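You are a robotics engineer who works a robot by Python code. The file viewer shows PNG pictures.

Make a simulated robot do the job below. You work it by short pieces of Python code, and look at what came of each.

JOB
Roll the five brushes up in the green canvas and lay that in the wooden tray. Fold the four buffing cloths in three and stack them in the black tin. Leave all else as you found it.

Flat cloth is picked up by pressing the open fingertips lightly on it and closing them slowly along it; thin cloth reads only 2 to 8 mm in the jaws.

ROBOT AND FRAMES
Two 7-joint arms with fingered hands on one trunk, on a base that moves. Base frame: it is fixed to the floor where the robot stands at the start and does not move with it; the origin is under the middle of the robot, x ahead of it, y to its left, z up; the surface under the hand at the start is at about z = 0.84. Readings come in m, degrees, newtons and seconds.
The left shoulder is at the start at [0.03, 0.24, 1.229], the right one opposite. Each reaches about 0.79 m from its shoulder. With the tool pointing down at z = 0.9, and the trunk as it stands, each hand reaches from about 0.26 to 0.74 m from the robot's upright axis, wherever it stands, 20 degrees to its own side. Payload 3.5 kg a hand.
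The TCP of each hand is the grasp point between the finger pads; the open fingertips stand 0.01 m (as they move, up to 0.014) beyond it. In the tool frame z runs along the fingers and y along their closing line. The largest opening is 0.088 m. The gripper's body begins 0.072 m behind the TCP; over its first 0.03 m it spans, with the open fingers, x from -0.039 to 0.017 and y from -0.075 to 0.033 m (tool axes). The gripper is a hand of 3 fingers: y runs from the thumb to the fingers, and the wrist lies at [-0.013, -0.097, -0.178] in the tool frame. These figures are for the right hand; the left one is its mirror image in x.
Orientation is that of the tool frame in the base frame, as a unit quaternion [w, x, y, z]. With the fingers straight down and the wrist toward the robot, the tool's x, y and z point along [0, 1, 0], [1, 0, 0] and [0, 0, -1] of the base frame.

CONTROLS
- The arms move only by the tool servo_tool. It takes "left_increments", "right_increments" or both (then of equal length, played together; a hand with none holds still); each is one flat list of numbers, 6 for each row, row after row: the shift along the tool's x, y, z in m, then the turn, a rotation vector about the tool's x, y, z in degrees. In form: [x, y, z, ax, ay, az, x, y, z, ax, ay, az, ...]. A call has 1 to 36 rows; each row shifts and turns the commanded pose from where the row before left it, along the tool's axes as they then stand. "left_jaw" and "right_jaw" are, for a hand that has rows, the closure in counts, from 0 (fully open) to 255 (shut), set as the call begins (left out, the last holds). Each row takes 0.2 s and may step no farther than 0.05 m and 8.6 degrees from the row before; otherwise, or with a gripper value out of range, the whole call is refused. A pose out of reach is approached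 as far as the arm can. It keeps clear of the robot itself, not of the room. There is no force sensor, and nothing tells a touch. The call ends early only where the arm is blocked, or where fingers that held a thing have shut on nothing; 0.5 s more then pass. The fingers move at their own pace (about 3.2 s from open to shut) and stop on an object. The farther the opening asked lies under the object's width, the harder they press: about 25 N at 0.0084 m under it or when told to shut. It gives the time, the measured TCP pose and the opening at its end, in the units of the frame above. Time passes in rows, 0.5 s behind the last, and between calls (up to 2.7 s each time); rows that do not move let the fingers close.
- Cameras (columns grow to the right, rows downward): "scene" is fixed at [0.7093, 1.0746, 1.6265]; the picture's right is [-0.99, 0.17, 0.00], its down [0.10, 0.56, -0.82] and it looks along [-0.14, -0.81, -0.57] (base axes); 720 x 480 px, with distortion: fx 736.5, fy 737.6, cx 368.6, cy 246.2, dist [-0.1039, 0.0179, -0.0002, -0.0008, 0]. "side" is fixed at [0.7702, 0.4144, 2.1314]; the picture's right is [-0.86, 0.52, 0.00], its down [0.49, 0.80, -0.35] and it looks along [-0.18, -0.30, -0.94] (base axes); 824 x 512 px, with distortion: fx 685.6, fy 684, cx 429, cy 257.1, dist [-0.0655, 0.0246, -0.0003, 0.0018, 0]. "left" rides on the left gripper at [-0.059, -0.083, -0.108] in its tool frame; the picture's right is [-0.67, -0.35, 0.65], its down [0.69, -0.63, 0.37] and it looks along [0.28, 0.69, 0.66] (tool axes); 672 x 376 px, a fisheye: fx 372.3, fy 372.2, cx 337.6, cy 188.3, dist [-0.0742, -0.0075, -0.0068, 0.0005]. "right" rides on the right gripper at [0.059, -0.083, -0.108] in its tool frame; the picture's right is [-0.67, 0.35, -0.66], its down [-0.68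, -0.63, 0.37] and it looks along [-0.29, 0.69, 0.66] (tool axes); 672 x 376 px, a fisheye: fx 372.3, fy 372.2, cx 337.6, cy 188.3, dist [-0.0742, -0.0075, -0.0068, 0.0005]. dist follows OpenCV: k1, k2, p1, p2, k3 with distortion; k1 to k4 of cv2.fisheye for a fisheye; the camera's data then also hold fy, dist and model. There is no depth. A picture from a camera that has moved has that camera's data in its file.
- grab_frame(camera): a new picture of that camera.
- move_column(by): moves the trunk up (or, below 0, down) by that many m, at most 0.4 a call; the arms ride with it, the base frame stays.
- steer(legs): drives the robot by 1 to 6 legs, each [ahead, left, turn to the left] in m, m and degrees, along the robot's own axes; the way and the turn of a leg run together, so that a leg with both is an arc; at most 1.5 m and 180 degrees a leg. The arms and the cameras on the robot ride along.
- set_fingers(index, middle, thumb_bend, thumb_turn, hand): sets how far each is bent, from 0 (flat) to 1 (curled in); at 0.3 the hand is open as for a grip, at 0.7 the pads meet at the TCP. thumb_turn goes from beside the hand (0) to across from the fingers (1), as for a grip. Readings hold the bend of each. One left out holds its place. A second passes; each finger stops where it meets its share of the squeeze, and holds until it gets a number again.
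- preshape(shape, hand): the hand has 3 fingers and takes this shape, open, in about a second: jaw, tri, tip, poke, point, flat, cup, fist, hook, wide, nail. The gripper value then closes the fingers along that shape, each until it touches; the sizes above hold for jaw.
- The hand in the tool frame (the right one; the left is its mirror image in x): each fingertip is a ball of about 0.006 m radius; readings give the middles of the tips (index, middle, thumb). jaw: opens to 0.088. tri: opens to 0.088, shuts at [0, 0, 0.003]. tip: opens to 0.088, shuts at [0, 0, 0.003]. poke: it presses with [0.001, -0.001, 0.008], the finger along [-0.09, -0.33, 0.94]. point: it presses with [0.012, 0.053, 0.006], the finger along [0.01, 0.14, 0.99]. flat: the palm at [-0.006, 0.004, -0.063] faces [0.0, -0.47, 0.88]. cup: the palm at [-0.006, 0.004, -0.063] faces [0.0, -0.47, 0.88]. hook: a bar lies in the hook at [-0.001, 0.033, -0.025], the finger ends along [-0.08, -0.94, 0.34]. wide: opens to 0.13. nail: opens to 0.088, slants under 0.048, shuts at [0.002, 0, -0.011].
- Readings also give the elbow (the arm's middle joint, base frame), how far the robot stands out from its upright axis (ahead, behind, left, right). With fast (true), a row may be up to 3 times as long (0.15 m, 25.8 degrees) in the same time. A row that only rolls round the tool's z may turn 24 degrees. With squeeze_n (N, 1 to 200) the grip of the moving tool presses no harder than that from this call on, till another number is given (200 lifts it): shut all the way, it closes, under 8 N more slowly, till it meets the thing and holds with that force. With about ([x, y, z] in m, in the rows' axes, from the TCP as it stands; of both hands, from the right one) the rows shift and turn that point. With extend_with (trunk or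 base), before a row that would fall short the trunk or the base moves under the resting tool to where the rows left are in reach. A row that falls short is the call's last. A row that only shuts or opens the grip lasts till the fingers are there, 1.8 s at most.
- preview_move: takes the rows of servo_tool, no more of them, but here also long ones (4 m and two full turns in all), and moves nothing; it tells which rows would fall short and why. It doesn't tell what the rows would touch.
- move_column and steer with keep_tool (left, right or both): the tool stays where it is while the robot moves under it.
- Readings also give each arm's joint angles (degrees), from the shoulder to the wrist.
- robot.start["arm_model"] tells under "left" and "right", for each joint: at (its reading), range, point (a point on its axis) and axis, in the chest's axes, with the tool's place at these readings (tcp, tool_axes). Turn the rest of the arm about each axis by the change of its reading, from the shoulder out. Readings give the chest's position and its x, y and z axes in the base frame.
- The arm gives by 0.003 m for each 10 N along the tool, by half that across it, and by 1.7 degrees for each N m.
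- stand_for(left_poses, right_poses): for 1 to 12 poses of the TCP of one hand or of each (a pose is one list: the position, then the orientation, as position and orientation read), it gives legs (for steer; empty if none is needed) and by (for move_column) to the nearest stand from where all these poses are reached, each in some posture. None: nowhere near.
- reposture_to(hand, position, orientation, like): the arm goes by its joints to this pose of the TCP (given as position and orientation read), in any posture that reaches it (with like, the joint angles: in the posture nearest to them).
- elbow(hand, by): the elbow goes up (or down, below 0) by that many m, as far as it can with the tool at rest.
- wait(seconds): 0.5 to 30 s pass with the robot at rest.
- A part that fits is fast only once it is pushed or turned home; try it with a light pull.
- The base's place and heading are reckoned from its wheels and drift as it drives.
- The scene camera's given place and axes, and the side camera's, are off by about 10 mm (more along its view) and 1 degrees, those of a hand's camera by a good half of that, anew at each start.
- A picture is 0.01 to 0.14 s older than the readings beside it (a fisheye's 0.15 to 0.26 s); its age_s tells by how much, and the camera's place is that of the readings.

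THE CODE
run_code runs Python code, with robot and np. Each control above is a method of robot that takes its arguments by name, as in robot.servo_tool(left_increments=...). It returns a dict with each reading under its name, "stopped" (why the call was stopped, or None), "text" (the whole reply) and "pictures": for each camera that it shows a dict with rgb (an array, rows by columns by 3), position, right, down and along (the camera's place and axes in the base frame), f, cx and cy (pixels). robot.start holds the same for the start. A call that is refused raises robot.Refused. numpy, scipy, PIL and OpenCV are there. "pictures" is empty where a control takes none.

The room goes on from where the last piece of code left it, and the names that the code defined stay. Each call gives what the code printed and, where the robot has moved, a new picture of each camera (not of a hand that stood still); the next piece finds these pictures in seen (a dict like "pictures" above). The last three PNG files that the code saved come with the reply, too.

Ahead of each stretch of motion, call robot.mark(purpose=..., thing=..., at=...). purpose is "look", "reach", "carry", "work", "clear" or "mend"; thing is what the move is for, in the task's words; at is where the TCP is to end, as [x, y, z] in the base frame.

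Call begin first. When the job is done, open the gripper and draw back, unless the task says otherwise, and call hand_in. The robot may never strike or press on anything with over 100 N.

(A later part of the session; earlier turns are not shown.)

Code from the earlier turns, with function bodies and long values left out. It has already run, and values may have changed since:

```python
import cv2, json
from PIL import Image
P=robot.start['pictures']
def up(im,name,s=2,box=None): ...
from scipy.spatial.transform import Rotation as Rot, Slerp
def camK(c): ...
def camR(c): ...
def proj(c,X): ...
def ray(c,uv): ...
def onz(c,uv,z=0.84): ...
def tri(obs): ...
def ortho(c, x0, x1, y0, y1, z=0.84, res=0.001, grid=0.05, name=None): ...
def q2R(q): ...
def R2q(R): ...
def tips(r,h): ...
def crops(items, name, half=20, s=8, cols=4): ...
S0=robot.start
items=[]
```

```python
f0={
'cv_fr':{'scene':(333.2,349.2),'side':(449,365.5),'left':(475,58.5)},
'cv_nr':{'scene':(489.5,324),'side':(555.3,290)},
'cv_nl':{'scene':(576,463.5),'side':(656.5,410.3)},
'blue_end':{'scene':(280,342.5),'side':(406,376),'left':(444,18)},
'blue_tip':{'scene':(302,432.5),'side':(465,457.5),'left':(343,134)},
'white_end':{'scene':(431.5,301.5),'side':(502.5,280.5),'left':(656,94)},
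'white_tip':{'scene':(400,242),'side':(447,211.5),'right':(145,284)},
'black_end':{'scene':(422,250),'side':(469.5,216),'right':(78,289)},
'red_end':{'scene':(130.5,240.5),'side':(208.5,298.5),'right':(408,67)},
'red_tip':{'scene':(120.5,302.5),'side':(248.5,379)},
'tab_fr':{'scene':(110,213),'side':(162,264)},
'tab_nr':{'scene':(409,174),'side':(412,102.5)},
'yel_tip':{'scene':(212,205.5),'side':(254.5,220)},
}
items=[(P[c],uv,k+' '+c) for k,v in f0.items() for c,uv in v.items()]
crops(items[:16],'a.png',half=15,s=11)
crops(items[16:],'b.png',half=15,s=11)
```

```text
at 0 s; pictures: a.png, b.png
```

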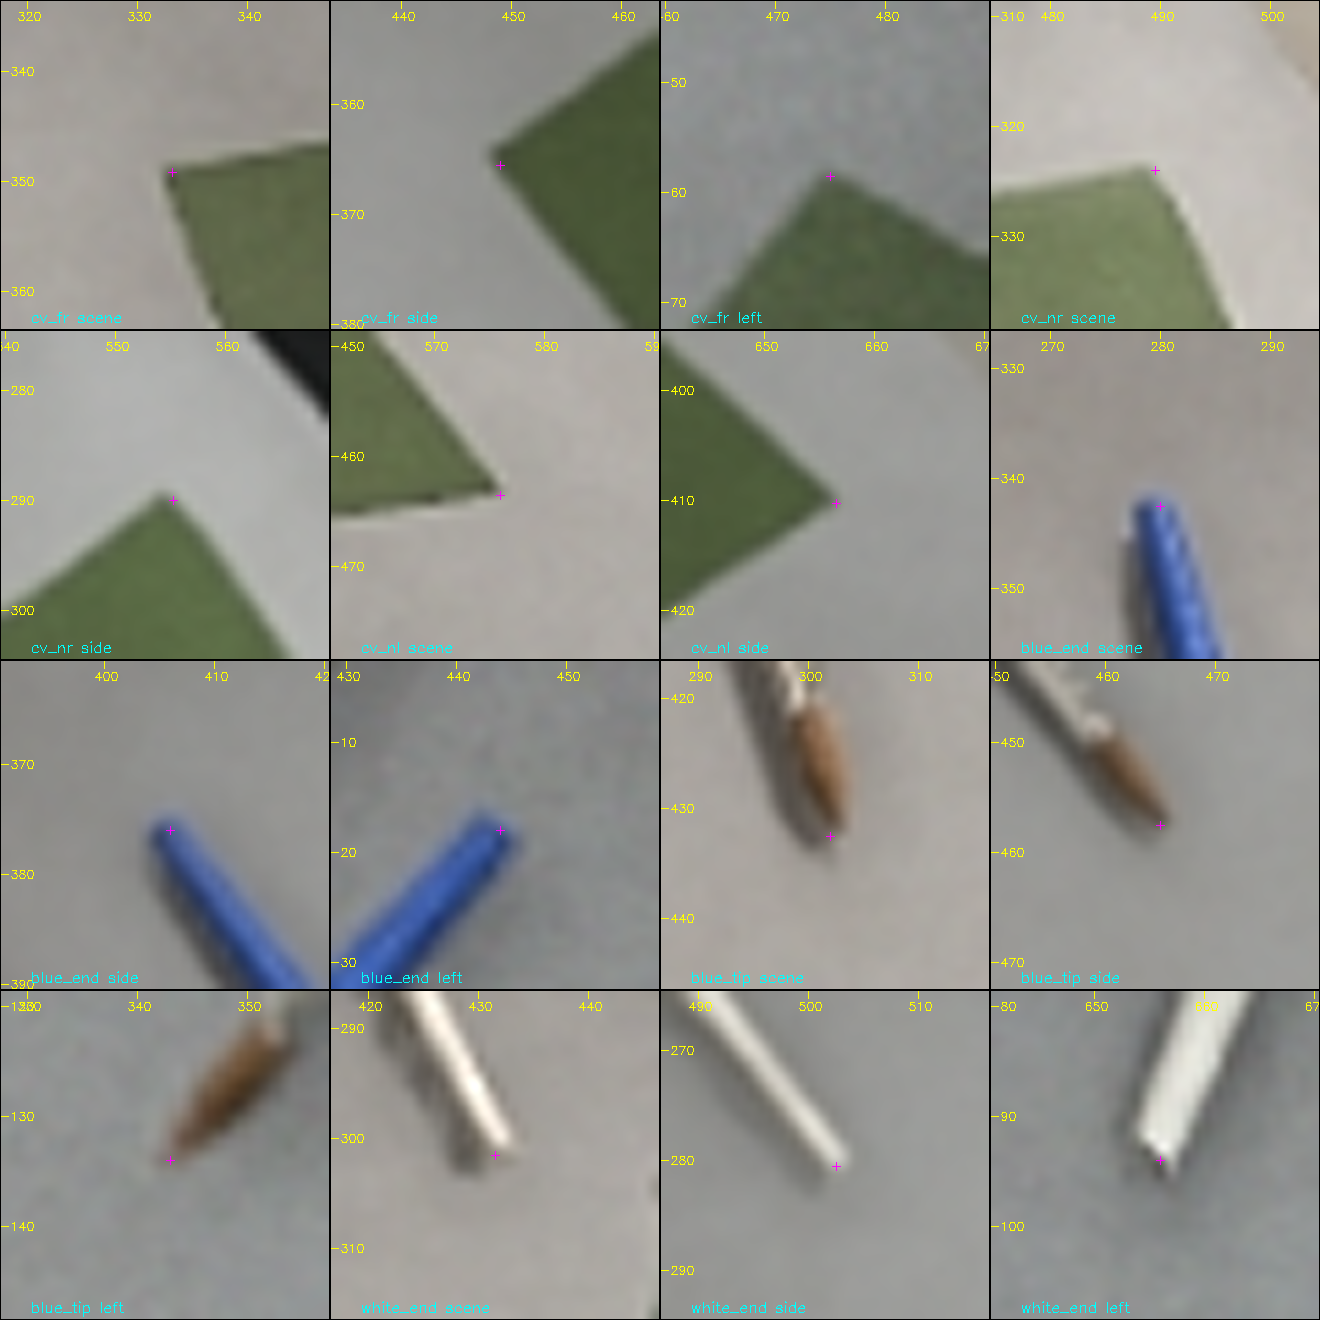

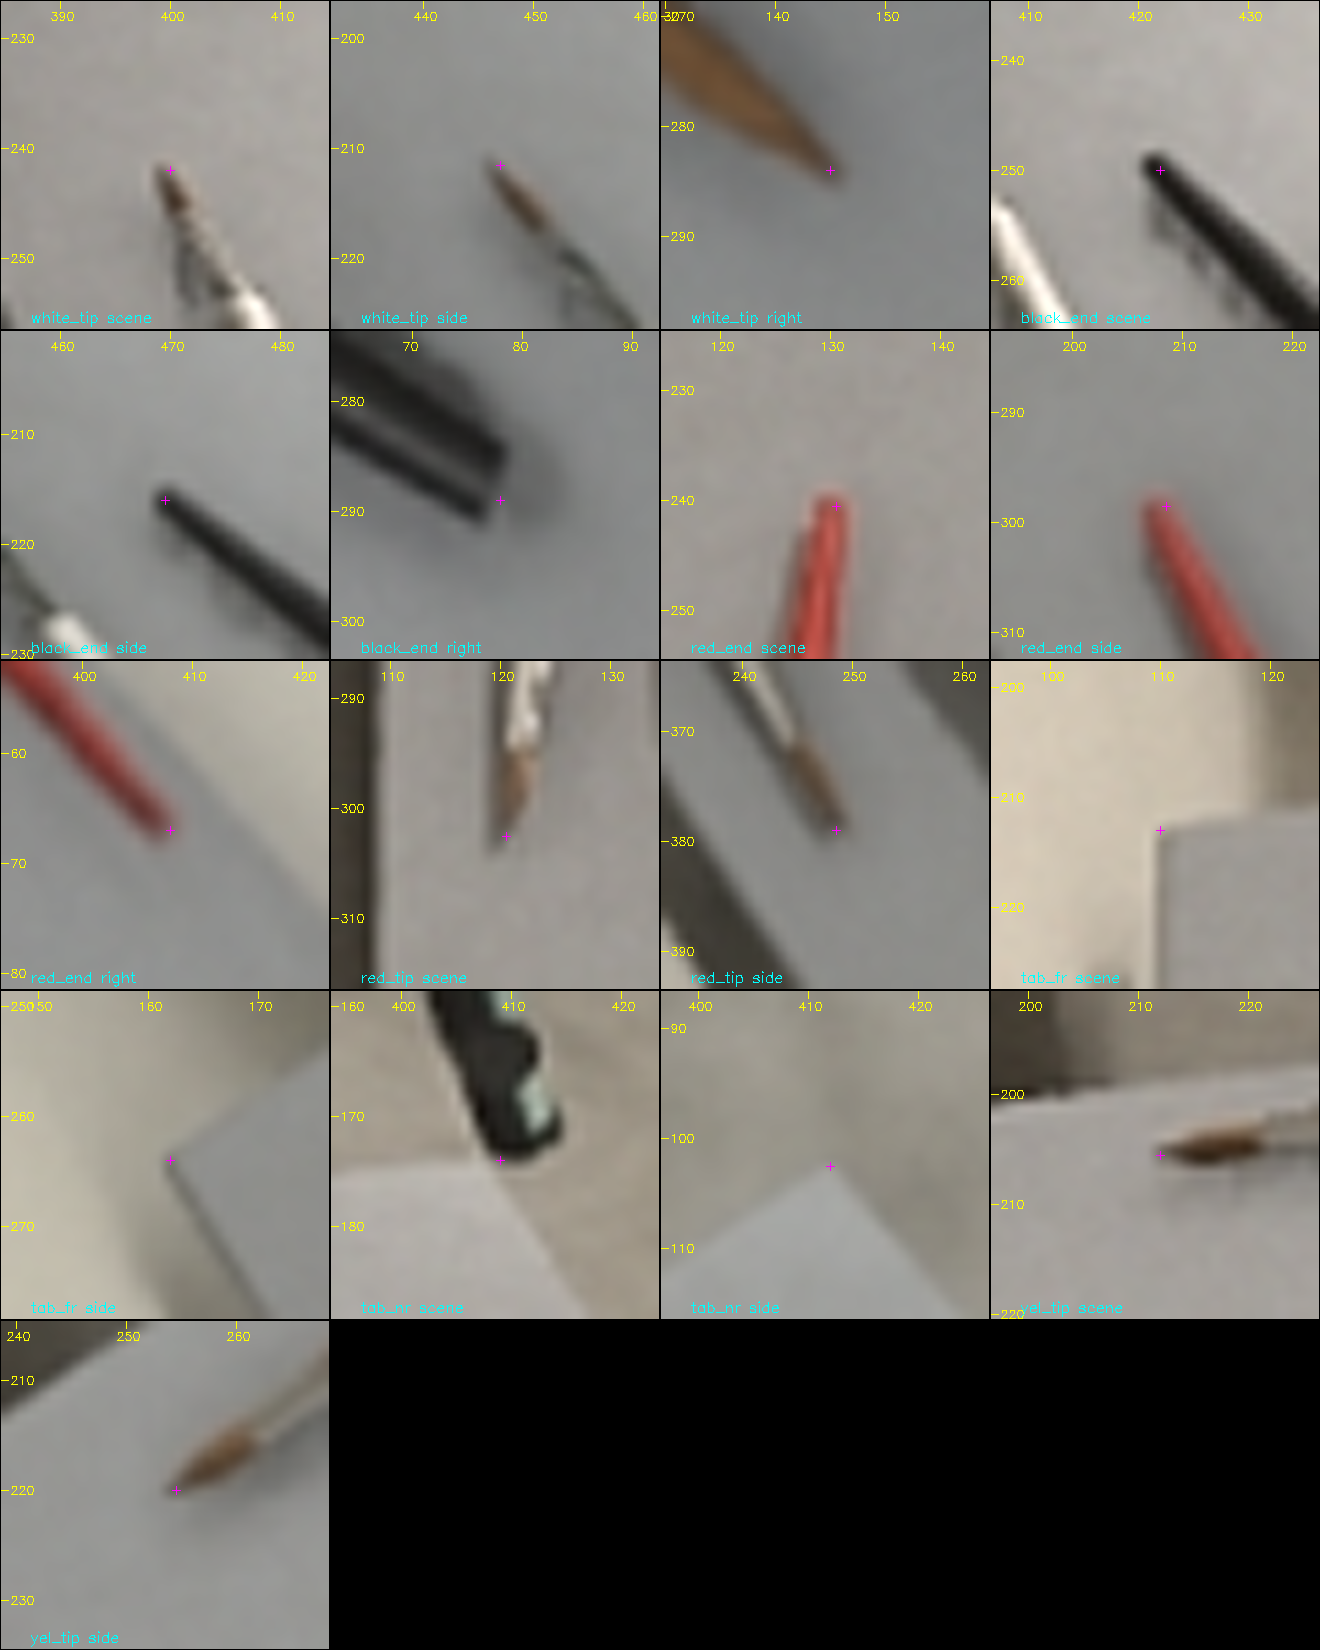

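```python
from scipy.optimize import least_squares
CN=['scene','side','left','right']
CAL={k:np.zeros(6) for k in CN}
def fix(c,name,d=None):
    d=CAL[name] if d is None else d
    R=camR(c); R2=Rot.from_rotvec(d[3:]).as_matrix().T@R
    o=dict(c); o['position']=c['position']+d[:3]@R; o['right'],o['down'],o['along']=R2; return o
# observations: (pointname, camname, cam, uv, sigma)
OBS=[];PH={}
def addobs(name,h,pics,d,s=0.7):
    PH[name]=h
    for cn,uv in d.items(): OBS.append((name,cn,pics[cn],np.array(uv,float),s))
addobs('cv_fr',.001,P,{'scene':(332.5,349.0),'side':(448,364.6),'left':(474.7,58.0)})
addobs('cv_nr',.001,P,{'scene':(489.2,323.6),'side':(554.8,289.2)})
addobs('cv_nl',.001,P,{'scene':(576.2,463.1),'side':(656.3,410.1)})
addobs('blue_end',.005,P,{'scene':(279.3,342.2),'side':(405.5,375.8),'left':(443.8,17.7)})
addobs('blue_tip',.005,P,{'scene':(302.2,432.5),'side':(465.4,457.5),'left':(342.7,134)})
addobs('white_end',.004,P,{'scene':(432.2,301.0),'side':(502.7,280.3),'left':(655.7,93.7)})
addobs('white_tip',.004,P,{'scene':(399,241.3),'side':(446,211.2),'right':(145.8,284.8)})
addobs('black_end',.004,P,{'scene':(421.2,249.2),'side':(469,215.9),'right':(77.7,287.6)})
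addobs('red_end',.004,P,{'scene':(130.0,239.8),'side':(207.6,298.2),'right':(407.5,67)})
addobs('red_tip',.004,P,{'scene':(120.4,302.7),'side':(248.7,379.2)})
addobs('tab_fr',0,P,{'scene':(109.6,212.8),'side':(161.8,263.8)})
addobs('tab_nr',0,P,{'scene':(407.3,174),'side':(411.8,102.3)})
addobs('yel_tip',.005,P,{'scene':(211.8,205.4),'side':(253.8,220.1)})
KN=[]
tl,tr=tips(S0,'left'),tips(S0,'right')
for cn,X,uv,s in [('scene',tl[1],(452.3,329.2),.8),('scene',tl[2],(522.8,316),1.2),('scene',tr[0],(358,175.8),.8),('scene',tr[2],(411,170.5),.8),
  ('side',tl[0],(565.5,374.5),1.5),('side',tl[1],(569.5,382.5),1.5),('side',tr[0],(404,187.5),1.5),('side',tr[2],(447.7,161),1.0),
  ('left',tl[0],(322,182.7),1.5),('left',tl[1],(304.5,202),1.5),('right',tr[0],(360.5,167.5),2.5),('right',tr[1],(380.5,190),2)]:
    KN.append((cn,P[cn],X,np.array(uv),s))
PT={}
def BA(verbose=True):
    global ZT
    names=sorted(PH); x0=[np.concatenate([CAL[k] for k in CN]),[0.84]]
    for n in names:
        o=[o for o in OBS if o[0]==n][0]; X=onz(fix(o[2],o[1]),o[3],0.84)[0]; x0.append([X[0],X[1],0])
    x0=np.concatenate(x0)
    def res(x):
        r=[];zt=x[24];cal={k:x[6*i:6*i+6] for i,k in enumerate(CN)}
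        for k in CN:
            sp,sr=(0.008,0.015) if k in('scene','side') else (0.004,0.009)
            r+=list(cal[k][:3]/sp)+list(cal[k][3:]/sr)
        r.append((zt-0.84)/0.006)
        pts={}
        for i,n in enumerate(names):
            p=x[25+3*i:28+3*i]; h=PH[n]
            pts[n]=np.array([p[0],p[1],zt+(h or 0)+p[2]]); r.append(p[2]/(0.0007 if h is not None else 1))
        for n,cn,c,uv,s in OBS: r+=list((proj(fix(c,cn,cal[cn]),pts[n])[0]-uv)/s)
        for cn,c,X,uv,s in KN: r+=list((proj(fix(c,cn,cal[cn]),X)[0]-uv)/s)
        res.pts=pts
        return np.array(r)
    s=least_squares(res,x0,loss='soft_l1',f_scale=2,x_scale=0.01); r=res(s.x)
    for i,k in enumerate(CN): CAL[k]=s.x[6*i:6*i+6].copy()
    ZT=s.x[24];PT.update(res.pts)
    sd=np.sqrt(np.diag(np.linalg.inv(s.jac.T@s.jac)))
    if verbose:
        print('ZT',ZT,'+-',sd[24],'rms',np.sqrt(np.mean(r**2)),'max',np.abs(r).max())
        for k in CN: print(k,CAL[k][:3],np.degrees(CAL[k][3:]))
        for i,n in enumerate(names): print(n,PT[n],sd[25+3*i:27+3*i])
        rr=r[25+len(names):].reshape(-1,2)
        for o,e in zip([(o[0],o[1]) for o in OBS]+[('kn',k[0]) for k in KN],rr):
            if np.abs(e).max()>2: print('  out',o,e)
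BA()
ortho(fix(P['side'],'side'),0.2,1.0,-0.4,0.9,z=ZT,name='a.png')
```

```text
ZT 0.8402129963555901 +- 0.0012844337659878716 rms 0.40091747668639194 max 1.6333323131825013
scene [ 0.0032 -0.0046  0.0131] [ 0.525   0.9106 -0.1544]
side [ 0.0026 -0.004  -0.0097] [0.2347 0.1435 0.1984]
left [-0.0026 -0.0043 -0.0027] [-0.2732  0.0134  0.1993]
right [-0.001   0.0023  0.0031] [ 0.0735 -0.0984  0.127 ]
black_end [ 0.3944 -0.0345  0.8443] [0.0011 0.0013]
blue_end [0.6771 0.1827 0.8454] [0.0014 0.0013]
blue_tip [0.6613 0.3708 0.845 ] [0.0014 0.0012]
cv_fr [0.5965 0.2066 0.8415] [0.0012 0.0011]
cv_nl [0.3073 0.4865 0.8412] [0.0016 0.0018]
cv_nr [0.3338 0.1888 0.8412] [0.0013 0.0016]
red_end [ 0.9352 -0.1552  0.8444] [0.0021 0.0023]
red_tip [0.9362 0.0349 0.844 ] [0.0021 0.0021]
tab_fr [ 0.9863 -0.2723  0.8402] [0.0023 0.003 ]
tab_nr [ 0.3527 -0.3346  0.8401] [0.0018 0.0027]
white_end [0.4131 0.1197 0.8443] [0.0011 0.0015]
white_tip [ 0.4296 -0.0686  0.8441] [0.001  0.0013]
yel_tip [ 0.7799 -0.2583  0.8452] [0.0018 0.0025]
at 0 s; pictures: a.png
```

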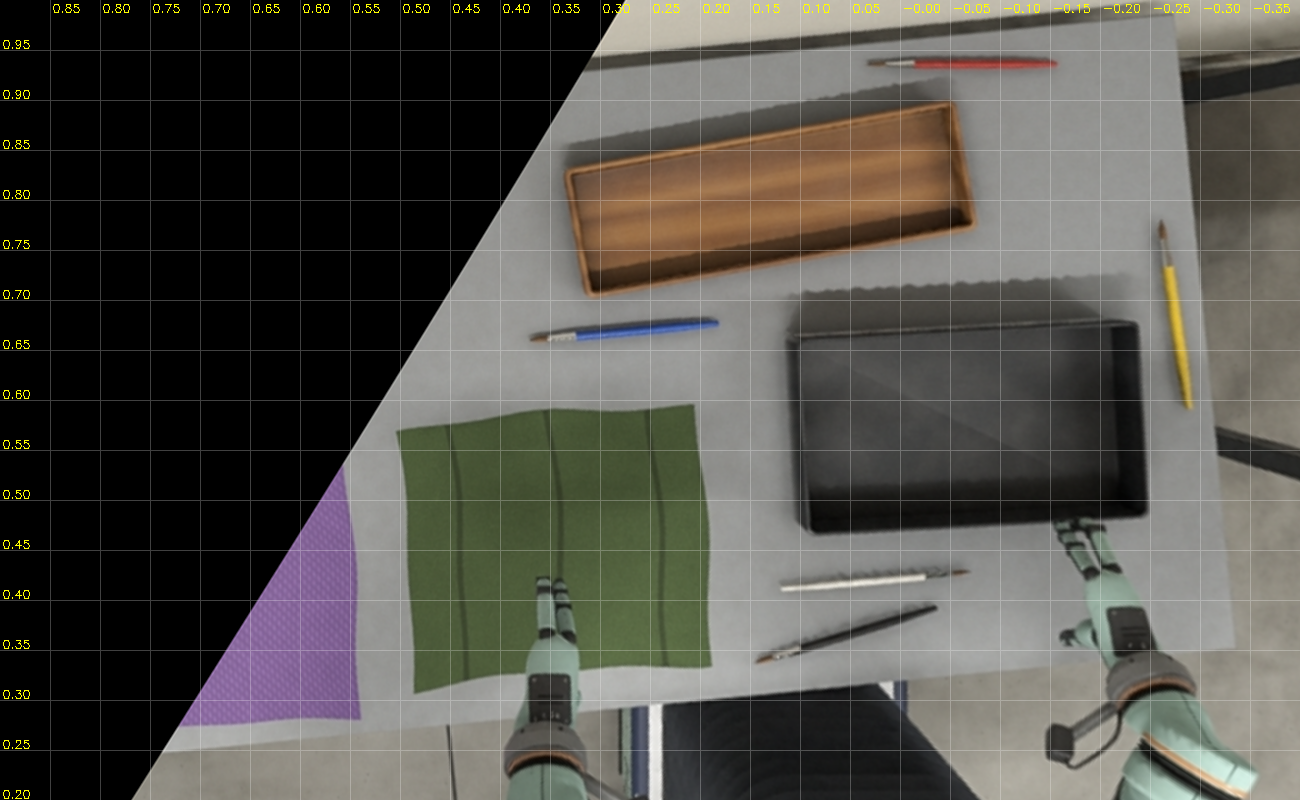

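```python
sd=fix(P['side'],'side');sc=fix(P['scene'],'scene')
for n,uv in dict(yel_end=(327,169),black_tip=(540.5,272),cv_fl=(548.3,494.3)).items(): print(n,onz(sd,uv,ZT+0.004))
R0=np.array([[0,1,0],[1,0,0],[0,0,-1.]]).T
def ori(yaw=0,pitch=0,roll=0):
    # yaw about base z; pitch>0: fingers point forward (away from the wrist side); roll>0: about the heading axis
    return Rot.from_euler('z',yaw,degrees=True).as_matrix()@Rot.from_euler('x',roll,degrees=True).as_matrix()@Rot.from_euler('y',-pitch,degrees=True).as_matrix()@R0
def pose7(p,R): return [float(v) for v in p]+R2q(R)
for h in ['left','right']:
  for pit in [0,15,30]:
    r=robot.stand_for(**{h+'_poses':[pose7([0.935,-0.06,0.85],ori(0,pit))]})
    print(h,pit,r['text'])
r=robot.stand_for(right_poses=[pose7([0.69,-0.275,0.85],ori(98,0))]);print(r['text'])
r=robot.stand_for(right_poses=[pose7([0.69,-0.275,0.85],ori(-82,0))]);print(r['text'])
r=robot.stand_for(left_poses=[pose7([0.67,0.27,0.85],ori(5,0)),pose7([0.42,0.03,0.85],ori(5,0)),pose7([0.37,0.05,0.85],ori(15,0)),pose7([0.52,0.35,0.85],ori(5,0))]);print(r['text'])
up(P['side']['rgb'],'a.png',4,(480,20,800,340))
up(P['scene']['rgb'],'b.png',3,(480,100,720,480))
```

```text
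yel_end [[ 0.5936 -0.2841  0.8442]]
black_tip [[0.3384 0.1445 0.8442]]
cv_fl [[0.5681 0.5034 0.8442]]
left 0 legs: [[0.15, 0.0, 0.0], [0.0, 0.0, -60.0]]
by: -0.1
left 15 legs: [[0.075, 0.0, 0.0], [0.0, 0.0, -60.0]]
by: -0.2
left 30 legs: [[0.15, -0.15, 0.0], [0.0, 0.0, -30.0]]
by: -0.1
right 0 legs: [[0.15, 0.0, 0.0], [0.0, 0.0, 60.0]]
by: -0.1
right 15 legs: [[0.225, 0.075, 0.0], [0.0, 0.0, 15.0]]
by: -0.1
right 30 legs: [[0.15, 0.0, 0.0], [0.0, 0.0, 15.0]]
by: -0.2
legs: [[0.15, 0.0, 0.0]]
by: -0.2
legs: [[0.15, 0.0, 0.0]]
by: -0.1
legs: []
by: -0.2
at 0 s; pictures: scene, side, a.png, b.png
```

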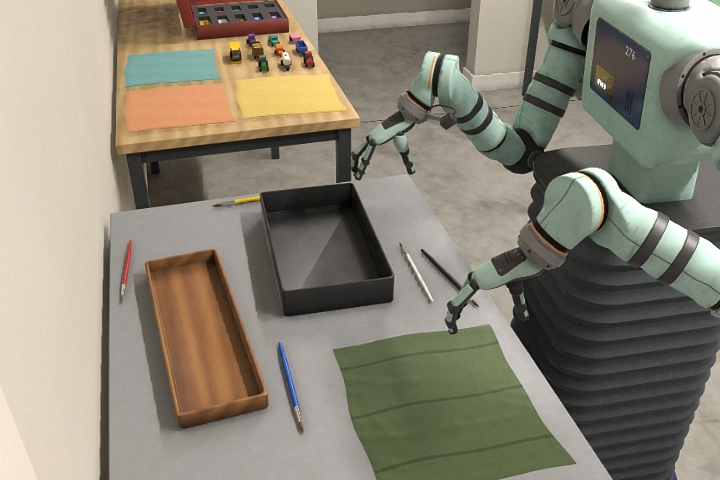

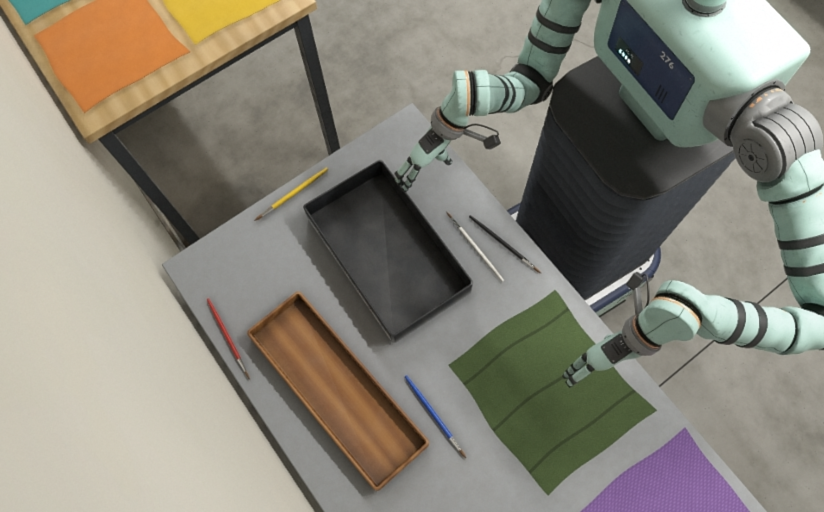

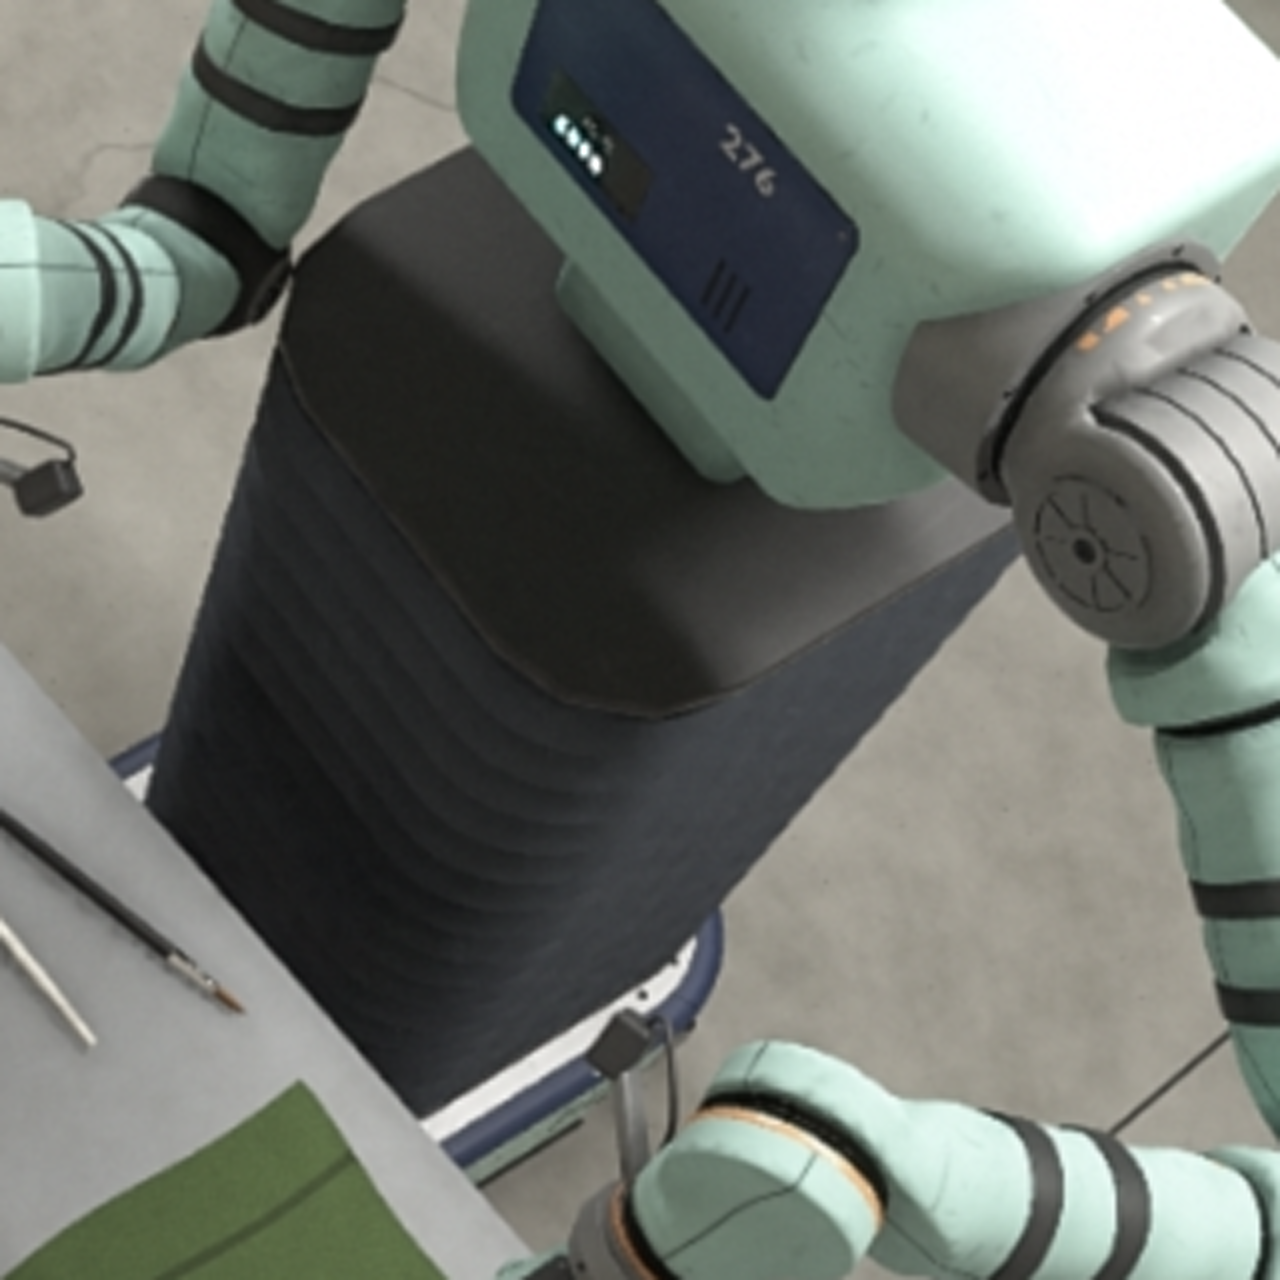

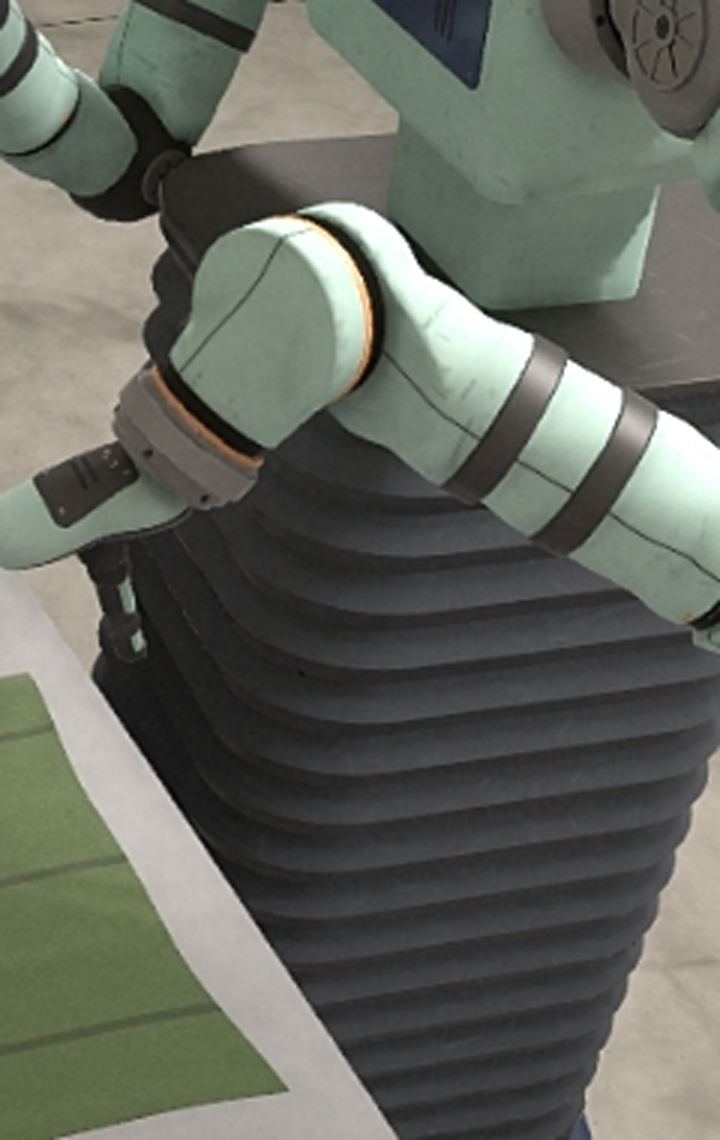

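```python
for z in [0.9,0.95,1.0]:
    print(z,onz(sd,[(551,107),(553,85),(570,70),(605,184),(645,199),(664,192),(730,153)],z)[:,:2].round(3).tolist())
    print('  ',onz(sc,[(533,165),(545,150),(600,145),(700,228)],z)[:,:2].round(3).tolist())
for z in [0.2,0.25,0.3,0.35]:
    print(z,onz(sd,[(508,210),(596,312),(660,258),(587,298),(517,222)],z)[:,:2].round(3).tolist())
AM=S0['arm_model']
def fk(h,q,full=False):
    m=AM[h];T=np.eye(4);pts=[];axs=[]
    for i in range(7):
        a=np.array(m['axis'][i]);a/=np.linalg.norm(a);p=np.array(m['point'][i])
        pts.append(T[:3,:3]@p+T[:3,3]);axs.append(T[:3,:3]@a)
        Ri=Rot.from_rotvec(a*np.radians(q[i]-m['at'][i])).as_matrix()
        Ti=np.eye(4);Ti[:3,:3]=Ri;Ti[:3,3]=p-Ri@p;T=T@Ti
    p=T[:3,:3]@np.array(m['tcp'])+T[:3,3];R=T[:3,:3]@np.array(m['tool_axes']).T
    return (p,R,np.array(pts),np.array(axs)) if full else (p,R)
def ik(h,p,R,cp,cR,q0,it=150):
    pt=cR.T@(np.array(p)-cp);Rt=cR.T@R;q=np.array(q0,float);rg=np.array(AM[h]['range'])
    for k in range(it):
        pp,RR,pts,axs=fk(h,q,True)
        e=np.r_[pt-pp,0.2*Rot.from_matrix(Rt@RR.T).as_rotvec()]
        if np.linalg.norm(e)<2e-4:break
        J=np.r_[np.cross(axs,pp-pts).T,0.2*axs.T]
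        dq=np.degrees(J.T@np.linalg.solve(J@J.T+4e-4*np.eye(6),e));dq*=min(1,10/np.abs(dq).max())
        q=np.clip(q+dq,rg[:,0]+2,rg[:,1]-2)
    return q,np.linalg.norm(e)
cp0=np.array(S0['chest position']);cR0=np.array(S0['chest axes']).T
for h in ['left','right']:
    p,R,pts,axs=fk(h,S0[h+'_joint angles'],True);print(cp0+cR0@p,S0[h+'_position'],(cp0+pts@cR0.T).round(3).tolist())
def rowto(p0,Ra,p1,Rb): return list(Ra.T@(np.array(p1)-p0))+list(np.degrees(Rot.from_matrix(Ra.T@Rb).as_rotvec()))
def prev(r,h,poses):
    p=np.array(r[h+'_position']);R=q2R(r[h+'_orientation']);rows=[]
    for p1,R1 in poses: rows+=rowto(p,R,p1,R1);p=np.array(p1);R=R1
    return robot.preview_move(**{h+'_increments':[float(v) for v in rows]})
for h,p,R in [('left',[0.67,0.27,0.85],ori(5)),('left',[0.42,0.03,0.85],ori(5)),('left',[0.37,0.05,0.85],ori(15)),('left',[0.52,0.35,0.85],ori(5)),('right',[0.69,-0.275,0.85],ori(98)),('right',[0.8,-0.12,0.85],ori(0,20))]:
    print(h,p,prev(S0,h,[(p,R)])['text'])
```

```text
0.9 [[0.126, -0.138], [0.09, -0.181], [0.036, -0.193], [0.137, 0.069], [0.088, 0.138], [0.045, 0.146], [-0.131, 0.146]]
   [[0.108, -0.223], [0.056, -0.286], [-0.078, -0.291], [-0.117, 0.061]]
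0.95 [[0.152, -0.115], [0.117, -0.157], [0.065, -0.169], [0.163, 0.083], [0.115, 0.149], [0.074, 0.156], [-0.094, 0.157]]
   [[0.15, -0.134], [0.101, -0.192], [-0.024, -0.198], [-0.06, 0.13]]
1.0 [[0.177, -0.093], [0.145, -0.133], [0.095, -0.144], [0.188, 0.097], [0.143, 0.16], [0.103, 0.167], [-0.058, 0.168]]
   [[0.191, -0.045], [0.146, -0.099], [0.03, -0.104], [-0.004, 0.2]]
0.2 [[0.095, -0.211], [0.056, 0.199], [-0.212, 0.163], [0.054, 0.15], [0.094, -0.163]]
0.25 [[0.112, -0.195], [0.075, 0.204], [-0.187, 0.17], [0.072, 0.157], [0.111, -0.148]]
0.3 [[0.13, -0.179], [0.093, 0.21], [-0.162, 0.176], [0.091, 0.163], [0.128, -0.133]]
0.35 [[0.147, -0.163], [0.111, 0.216], [-0.136, 0.183], [0.109, 0.17], [0.146, -0.118]]
[0.4065 0.3534 1.0011] [0.4081, 0.3549, 0.9988] [[0.028, 0.173, 1.229], [0.03, 0.24, 1.229], [0.035, 0.321, 1.189], [0.074, 0.508, 1.096], [0.162, 0.477, 1.116], [0.309, 0.366, 1.179], [0.343, 0.366, 1.135]]
[ 0.4529 -0.1093  0.9762] [0.4543, -0.1079, 0.9741] [[0.028, -0.173, 1.229], [0.036, -0.24, 1.23], [0.064, -0.226, 1.146], [0.156, -0.185, 0.958], [0.233, -0.16, 1.008], [0.356, -0.122, 1.154], [0.389, -0.122, 1.11]]
left [0.67, 0.27, 0.85] every row is in reach
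left fingertips at the last pose, as now bent (base frame): [[0.718, 0.268, 0.85], [0.718, 0.282, 0.849], [0.619, 0.265, 0.851]]
left [0.42, 0.03, 0.85] every row is in reach
left fingertips at the last pose, as now bent (base frame): [[0.468, 0.028, 0.849], [0.468, 0.042, 0.848], [0.369, 0.025, 0.85]]
left [0.37, 0.05, 0.85] every row is in reach
left fingertips at the last pose, as now bent (base frame): [[0.418, 0.057, 0.849], [0.415, 0.071, 0.848], [0.321, 0.036, 0.85]]
left [0.52, 0.35, 0.85] every row is in reach
left fingertips at the last pose, as now bent (base frame): [[0.568, 0.348, 0.85], [0.568, 0.362, 0.849], [0.469, 0.345, 0.851]]
right [0.69, -0.275, 0.85] right hand would fall short: row 1 (row 1: the arm is stretched; short by 0.088 m and 28.0 degrees; the last pose is in reach with the trunk moved by -0.25 m; with extend_with the robot looks for a place from which the rows are in reach)
right fingertips at the last pose, as now bent (base frame): [[0.677, -0.228, 0.849], [0.691, -0.225, 0.848], [0.696, -0.325, 0.85]]
right [0.8, -0.12, 0.85] right hand would fall short: row 1 (row 1: the arm is stretched; short by 0.077 m and 5.0 degrees; the last pose is in reach with the trunk moved by -0.2 m; with extend_with the robot looks for a place from which the rows are in reach)
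right fingertips at the last pose, as now bent (base frame): [[0.846, -0.116, 0.866], [0.847, -0.13, 0.866], [0.752, -0.121, 0.833]]
at 0 s; pictures: scene, side
```

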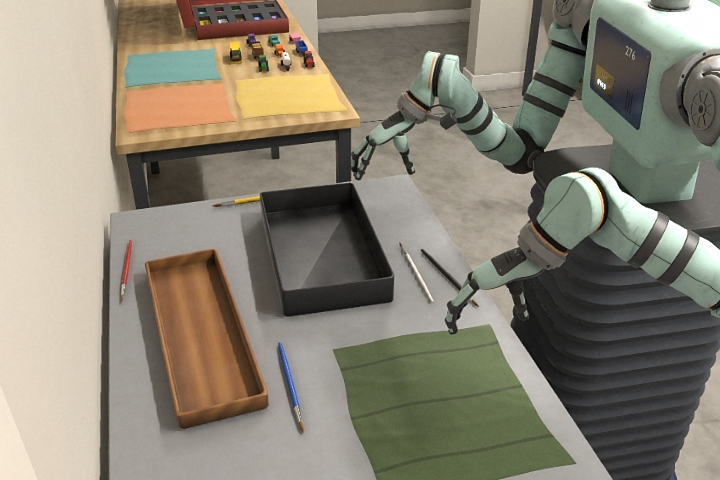

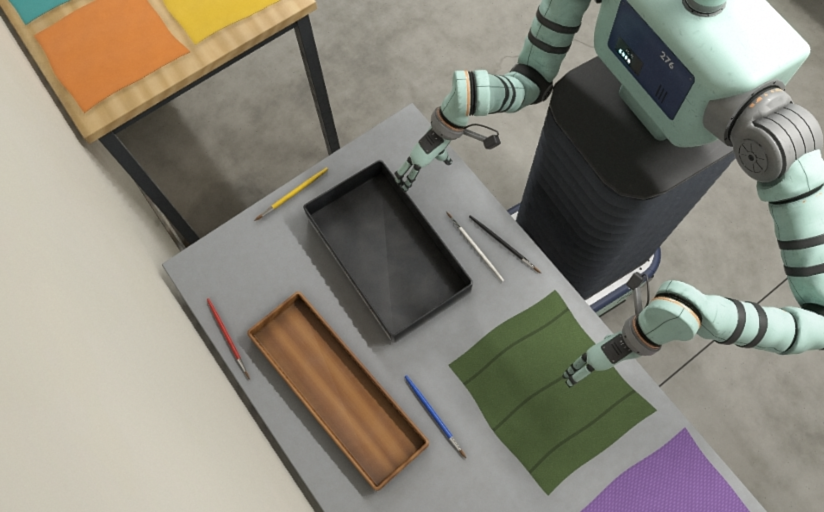

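```python
import inspect
LAST=dict(S0);CMD={h:(np.array(S0[h+'_position']),q2R(S0[h+'_orientation'])) for h in ['left','right']}
HIST=[]
def upd(r,reset=()):
    global LAST
    LAST=dict(LAST);LAST.update(r);HIST.append(r)
    for h in reset: CMD[h]=(np.array(LAST[h+'_position']),q2R(LAST[h+'_orientation']))
    return r
def show(hs=('left','right')):
    r=LAST
    print('t',r['t'],'stopped',r.get('stopped'),'base',r['robot x, y, heading'],'chest',r['chest position'])
    for h in hs:
        p=np.array(r[h+'_position']);R=q2R(r[h+'_orientation'])
        print(h,p,'err',(p-CMD[h][0])*1000,'ang %.1f'%np.degrees(Rot.from_matrix(R@CMD[h][1].T).magnitude()),'w',r[h+'_grip_width'],'bend',r[h+'_bend'],'q',r[h+'_joint angles'],'elb',r[h+'_elbow'])
        print('   tips',tips(r,h).round(4).tolist())
def plan(start,wps,v=0.04,w=7.0,acc=0.012,vend=0.006,blend=0.05,n=None):
    # wps: list of (p,R); rounded corners, eased speed; returns list of poses (one a row)
    Ps=[np.array(start[0],float)]+[np.array(a[0],float) for a in wps];Rs=[start[1]]+[a[1] for a in wps]
    L=[max(np.linalg.norm(Ps[i+1]-Ps[i]),np.degrees(Rot.from_matrix(Rs[i].T@Rs[i+1]).magnitude())/w*v,1e-6) for i in range(len(wps))]
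    S=np.r_[0,np.cumsum(L)];sl=Slerp(S,Rot.from_matrix(np.array(Rs)))
    def lin(s): return np.array([np.interp(s,S,[p[k] for p in Ps]) for k in range(3)])
    def pos(s):
        for i in range(1,len(Ps)-1):
            b=min(blend,L[i-1]*(0.5 if i>1 else 0.8),L[i]*(0.5 if i<len(Ps)-2 else 0.8))
            if abs(s-S[i])<b:
                t=(s-S[i]+b)/(2*b);return (1-t)**2*lin(S[i]-b)+2*t*(1-t)*Ps[i]+t*t*lin(S[i]+b)
        return lin(s)
    ss=np.linspace(0,S[-1],400);vv=np.minimum(v,np.minimum(np.sqrt(vend**2+2*acc*ss),np.sqrt(vend**2+2*acc*(S[-1]-ss))))
    tt=np.r_[0,np.cumsum(np.diff(ss)/(0.5*(vv[1:]+vv[:-1])))]
    n=n or max(1,int(np.ceil(tt[-1])))
    sv=np.clip(np.interp(np.arange(1,n+1)/n*tt[-1],tt,ss),0,S[-1])
    return [(pos(s),sl(s).as_matrix()) for s in sv]
def torows(start,poses):
    p,R=start;rows=[]
    for p1,R1 in poses: rows+=rowto(p,R,p1,R1);p=np.array(p1);R=R1
    return [float(x) for x in rows]
def run(L=None,R=None,lj=None,rj=None,check=True,dry=False,**kw):
    d={h:list(x) for h,x in (('left',L),('right',R)) if x is not None};n=max(len(x) for x in d.values())
    for h in d: d[h]+= [d[h][-1]]*(n-len(d[h]))
    for i0 in range(0,n,36):
        a={h+'_increments':torows(CMD[h],d[h][i0:i0+36]) for h in d}
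        if check or dry:
            t=robot.preview_move(**a)['text']
            if dry: print(n,'rows;',t);return
            if 'every row is in reach' not in t: print(t);raise Exception('not in reach')
        if lj is not None: a['left_jaw']=int(lj)
        if rj is not None: a['right_jaw']=int(rj)
        r=robot.servo_tool(**a,**kw)
        for h in d: CMD[h]=(np.array(d[h][i0:i0+36][-1][0]),d[h][i0:i0+36][-1][1])
        upd(r)
        if r['stopped']:
            print('STOPPED',r['stopped']);upd(r,reset=list(d));return r
    return r
def go(h,wps,jaw=None,dry=False,check=True,sq=None,**k):
    ps=plan(CMD[h],wps,**k);kw={} if sq is None else {'squeeze_n':sq}
    return run(L=ps,lj=jaw,dry=dry,check=check,**kw) if h=='left' else run(R=ps,rj=jaw,dry=dry,check=check,**kw)
def cnt(w): return int(round(255*(1-w/0.088)))
def mark(p,t,at): robot.mark(purpose=p,thing=t,at=[round(float(x),3) for x in at])
def pic(n): return fix(robot.grab_frame(camera=n)['pictures'][n],n)
wc=(PT['white_end']+PT['white_tip'])/2
mark('reach','white brush',[wc[0],wc[1],0.845])
upd(robot.preshape(shape='nail',hand='left'))
r=go('left',[([wc[0],wc[1]+0.03,0.93],ori(5)),([wc[0],wc[1],0.875],ori(5))],jaw=cnt(0.02))
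show(['left']);print(r['text'])
```

```text
t 4.4 stopped None base [-0.0007, -0.0007, -0.0] chest [-0.0094, 0.0001, 1.231]
left [0.421  0.025  0.8765] err [-0.3133 -0.5656  1.5   ] ang 0.2 w 0.0197 bend [0.71, 0.93, 0.5, 1.0] q [36.5, 18.2, -54.5, 107.8, 42.6, -118.2, 109.8] elb [0.219, 0.291, 0.994]
   tips [[0.4377, 0.025, 0.8863], [0.4173, 0.0326, 0.9164], [0.4056, 0.0211, 0.8871]]
t: 4.4
left_position: [0.421, 0.025, 0.8765]
left_orientation: [0.001, 0.676, 0.737, -0.001]
left_grip_width: 0.0197
left_shape: nail
left_bend: [0.71, 0.93, 0.5, 1.0]
left_fingertips: [[-0.0015, 0.0166, -0.0098], [0.0078, -0.003, -0.0399], [-0.0026, -0.0157, -0.0106]]
left_joint angles: [36.5, 18.2, -54.5, 107.8, 42.6, -118.2, 109.8]
left_elbow: [0.219, 0.291, 0.994]
right_position: [0.4542, -0.1086, 0.9736]
right_orientation: [-0.001, 0.707, 0.707, -0.002]
right_grip_width: 0.0878
right_shape: jaw
right_bend: [0.3, 0.3, 0.3, 0.97]
right_fingertips: [[0.0053, 0.0494, 0.002], [-0.0092, 0.0491, 0.0027], [-0.0005, -0.0507, 0.0013]]
right_joint angles: [23.7, -7.4, -11.2, 118.6, 32.2, -128.9, 57.9]
right_elbow: [0.155, -0.185, 0.958]
left joints allow a turn about the tool's z of: [220.0, -20.0]
trunk travel left (down, up): [-0.306, 0.149]
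robot x, y, heading: [-0.0007, -0.0007, -0.0]
stands out: [0.52, 0.23, 0.35, 0.31]
chest position: [-0.0094, 0.0001, 1.231]
chest axes: [[0.9981, 0.0, -0.0618], [0.0, 1.0, -0.0001], [0.0618, 0.0001, 0.9981]]
at 4 s; pictures: scene, left, side
```

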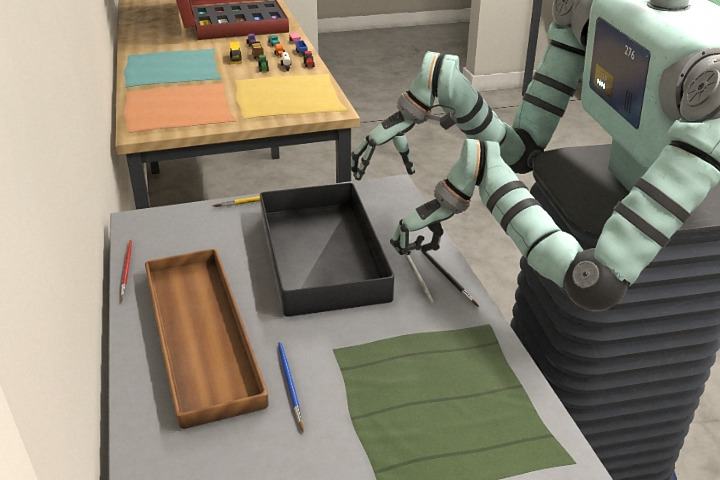

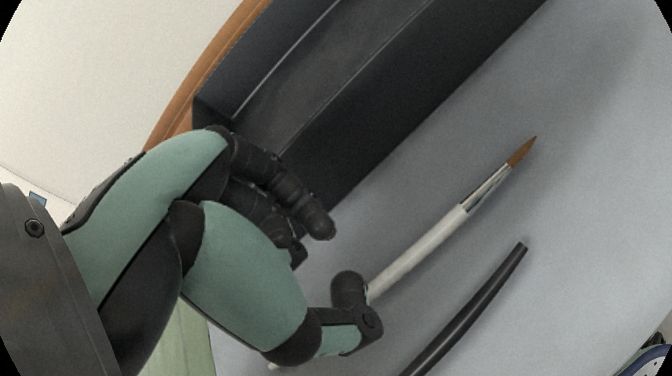

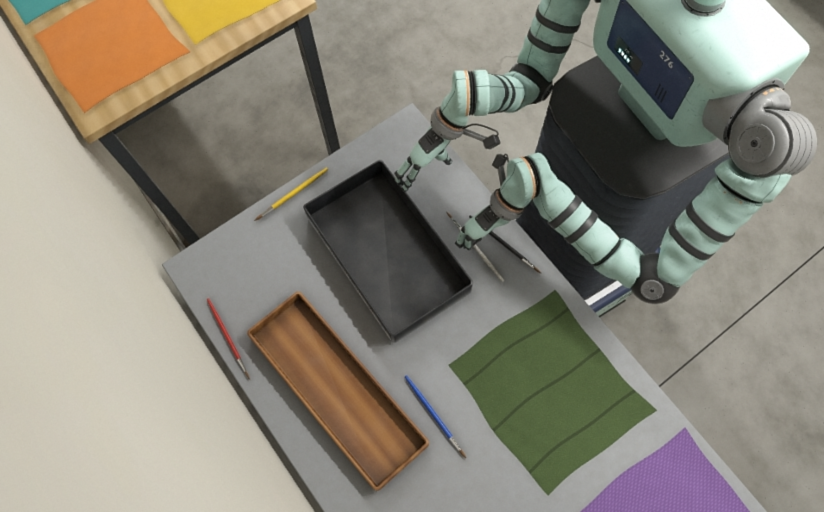

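```python
l=fix(seen['left'],'left');tl=tips(LAST,'left')
it=[(l,proj(l,PT[n])[0],n) for n in ['white_tip','black_end','white_end']]+[(l,proj(l,tl[0])[0],'idx'),(l,proj(l,tl[2])[0],'th')]
for cn in ['scene','side']:
    c=fix(seen[cn],cn);it.append((c,proj(c,tl[[0,2]]).mean(0),cn,proj(c,tl)))
crops(it,'a.png',half=25,s=7)
for i in it: print(i[2],i[1])
```

```text
white_tip [538.8217 137.8627]
black_end [526.2489 246.5586]
white_end [275.0876 368.5494]
idx [322.9277 226.5114]
th [353.0133 286.3602]
scene [415.3432 249.3322]
side [474.2185 236.2161]
at 4 s; pictures: a.png
```

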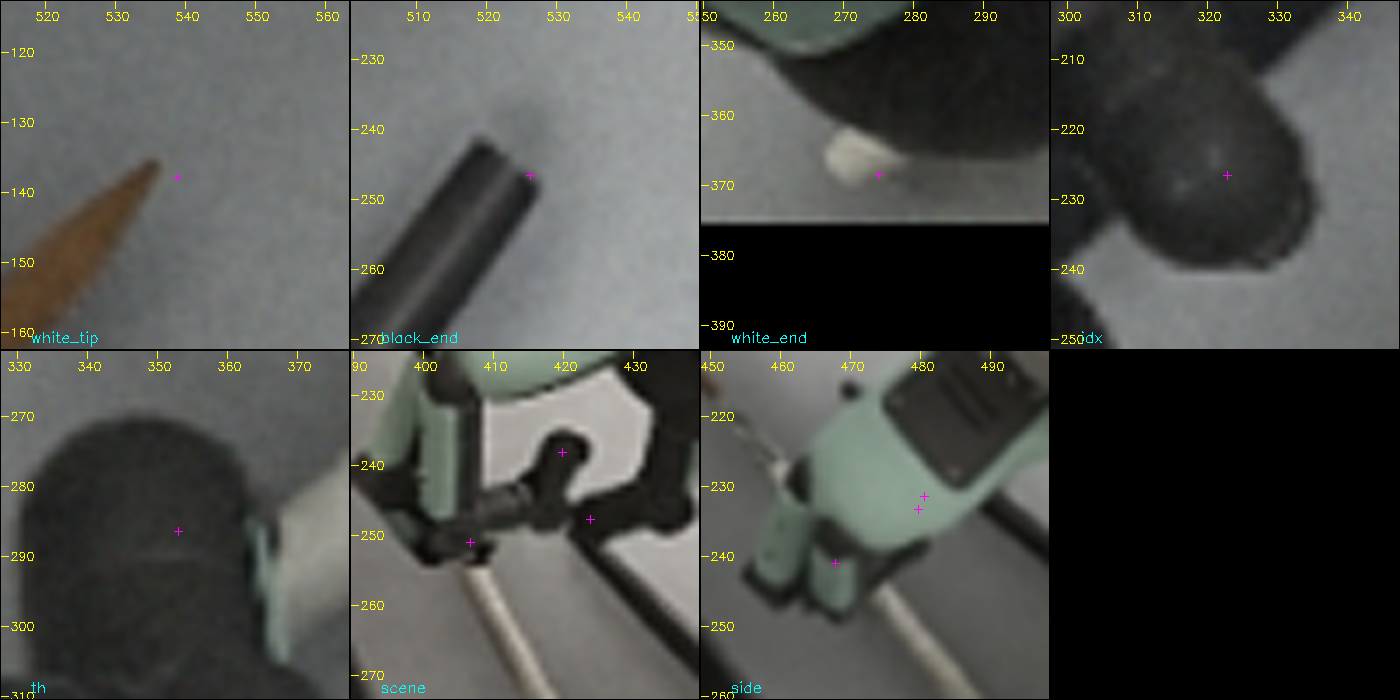

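```python
Q={'left':seen['left']}
addobs('white_tip',.004,Q,{'left':(536,135.5)},1.0);addobs('black_end',.004,Q,{'left':(523.3,244.8)},1.0);addobs('white_end',.004,Q,{'left':(270,367)},2)
KN.append(('left',seen['left'],tl[0],np.array([320.5,225.7]),1.5));KN.append(('left',seen['left'],tl[2],np.array([347,286.5]),2))
KN.append(('scene',seen['scene'],tl[1],np.array([420,238.7]),0.7))
BA()
sd=fix(P['side'],'side');sc=fix(P['scene'],'scene')
for n,a,b in [('tin nl',(471.5,286),(393.5,277)),('tin fl',(393.5,338),(284,290.5)),('tin fr',(304,207.5),(260,193)),('tin nr',(380.5,160),(352,183)),('tray nl',(428,442.5),(268,394)),('tray fl',(377,489),(179,414.5)),('tray fr',(248,332.5),(145,262.5)),('tray nr',(298.5,292.5),(215,249.5))]:
    print(n,tri([(sd,a),(sc,b)]))
print('knuckle',tri([(fix(seen['side'],'side'),(459,244)),(fix(seen['scene'],'scene'),(393,240))]))
up(seen['scene']['rgb'],'a.png',8,(370,190,470,290))
```

```text
ZT 0.8413884339029114 +- 0.0008497374967903717 rms 0.44355863875884827 max 1.642299210087062
scene [ 0.004  -0.004   0.0131] [ 0.5767  0.8578 -0.1364]
side [ 0.0035 -0.0038 -0.0105] [0.24   0.0967 0.2008]
left [-0.0009 -0.0039 -0.0029] [-0.1808 -0.3215 -0.0081]
right [-0.0011  0.0025  0.0037] [ 0.2097 -0.0366  0.2   ]
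black_end [ 0.395  -0.0346  0.8454] [0.0007 0.0007]
blue_end [0.6774 0.1833 0.8467] [0.0013 0.0012]
blue_tip [0.6615 0.3712 0.8461] [0.0014 0.0012]
cv_fr [0.5967 0.207  0.8426] [0.0011 0.0011]
cv_nl [0.3079 0.4867 0.8423] [0.0015 0.0017]
cv_nr [0.3343 0.1892 0.8424] [0.0012 0.0015]
red_end [ 0.9355 -0.155   0.8455] [0.0019 0.0022]
red_tip [0.9365 0.0353 0.8452] [0.002  0.0021]
tab_fr [ 0.9867 -0.2721  0.8414] [0.0021 0.0029]
tab_nr [ 0.3534 -0.3342  0.8413] [0.0016 0.0024]
white_end [0.4137 0.1205 0.8456] [0.0008 0.0011]
white_tip [ 0.4302 -0.0685  0.8454] [0.0007 0.0007]
yel_tip [ 0.7803 -0.2579  0.8464] [0.0016 0.0024]
tin nl (array([0.4825, 0.1104, 0.8975]), [0.0022882064438643017, 0.0022882064438644115])
tin fl (array([0.6628, 0.1215, 0.9012]), [0.0011730038606431218, 0.0011730038606431123])
tin fr (array([ 0.6813, -0.2036,  0.8969]), [0.00015486424140073875, 0.00015486424140050638])
tin nr (array([ 0.4963, -0.218 ,  0.8943]), [0.00018257405289777198, 0.00018257405289758862])
tray nl (array([0.7047, 0.3139, 0.8687]), [0.0018580203129082967, 0.001858020312908335])
tray fl (array([0.8259, 0.3363, 0.8718]), [7.718328379820952e-05, 7.718328379825423e-05])
tray fr (array([ 0.8952, -0.0398,  0.87  ]), [0.000550658515825955, 0.0005506585158260041])
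tray nr (array([ 0.7733, -0.0609,  0.8697]), [0.0006547108924234099, 0.0006547108924233449])
knuckle (array([0.4645, 0.031 , 0.9172]), [0.0005079126573533705, 0.0005079126573533859])
at 4 s; pictures: a.png
```

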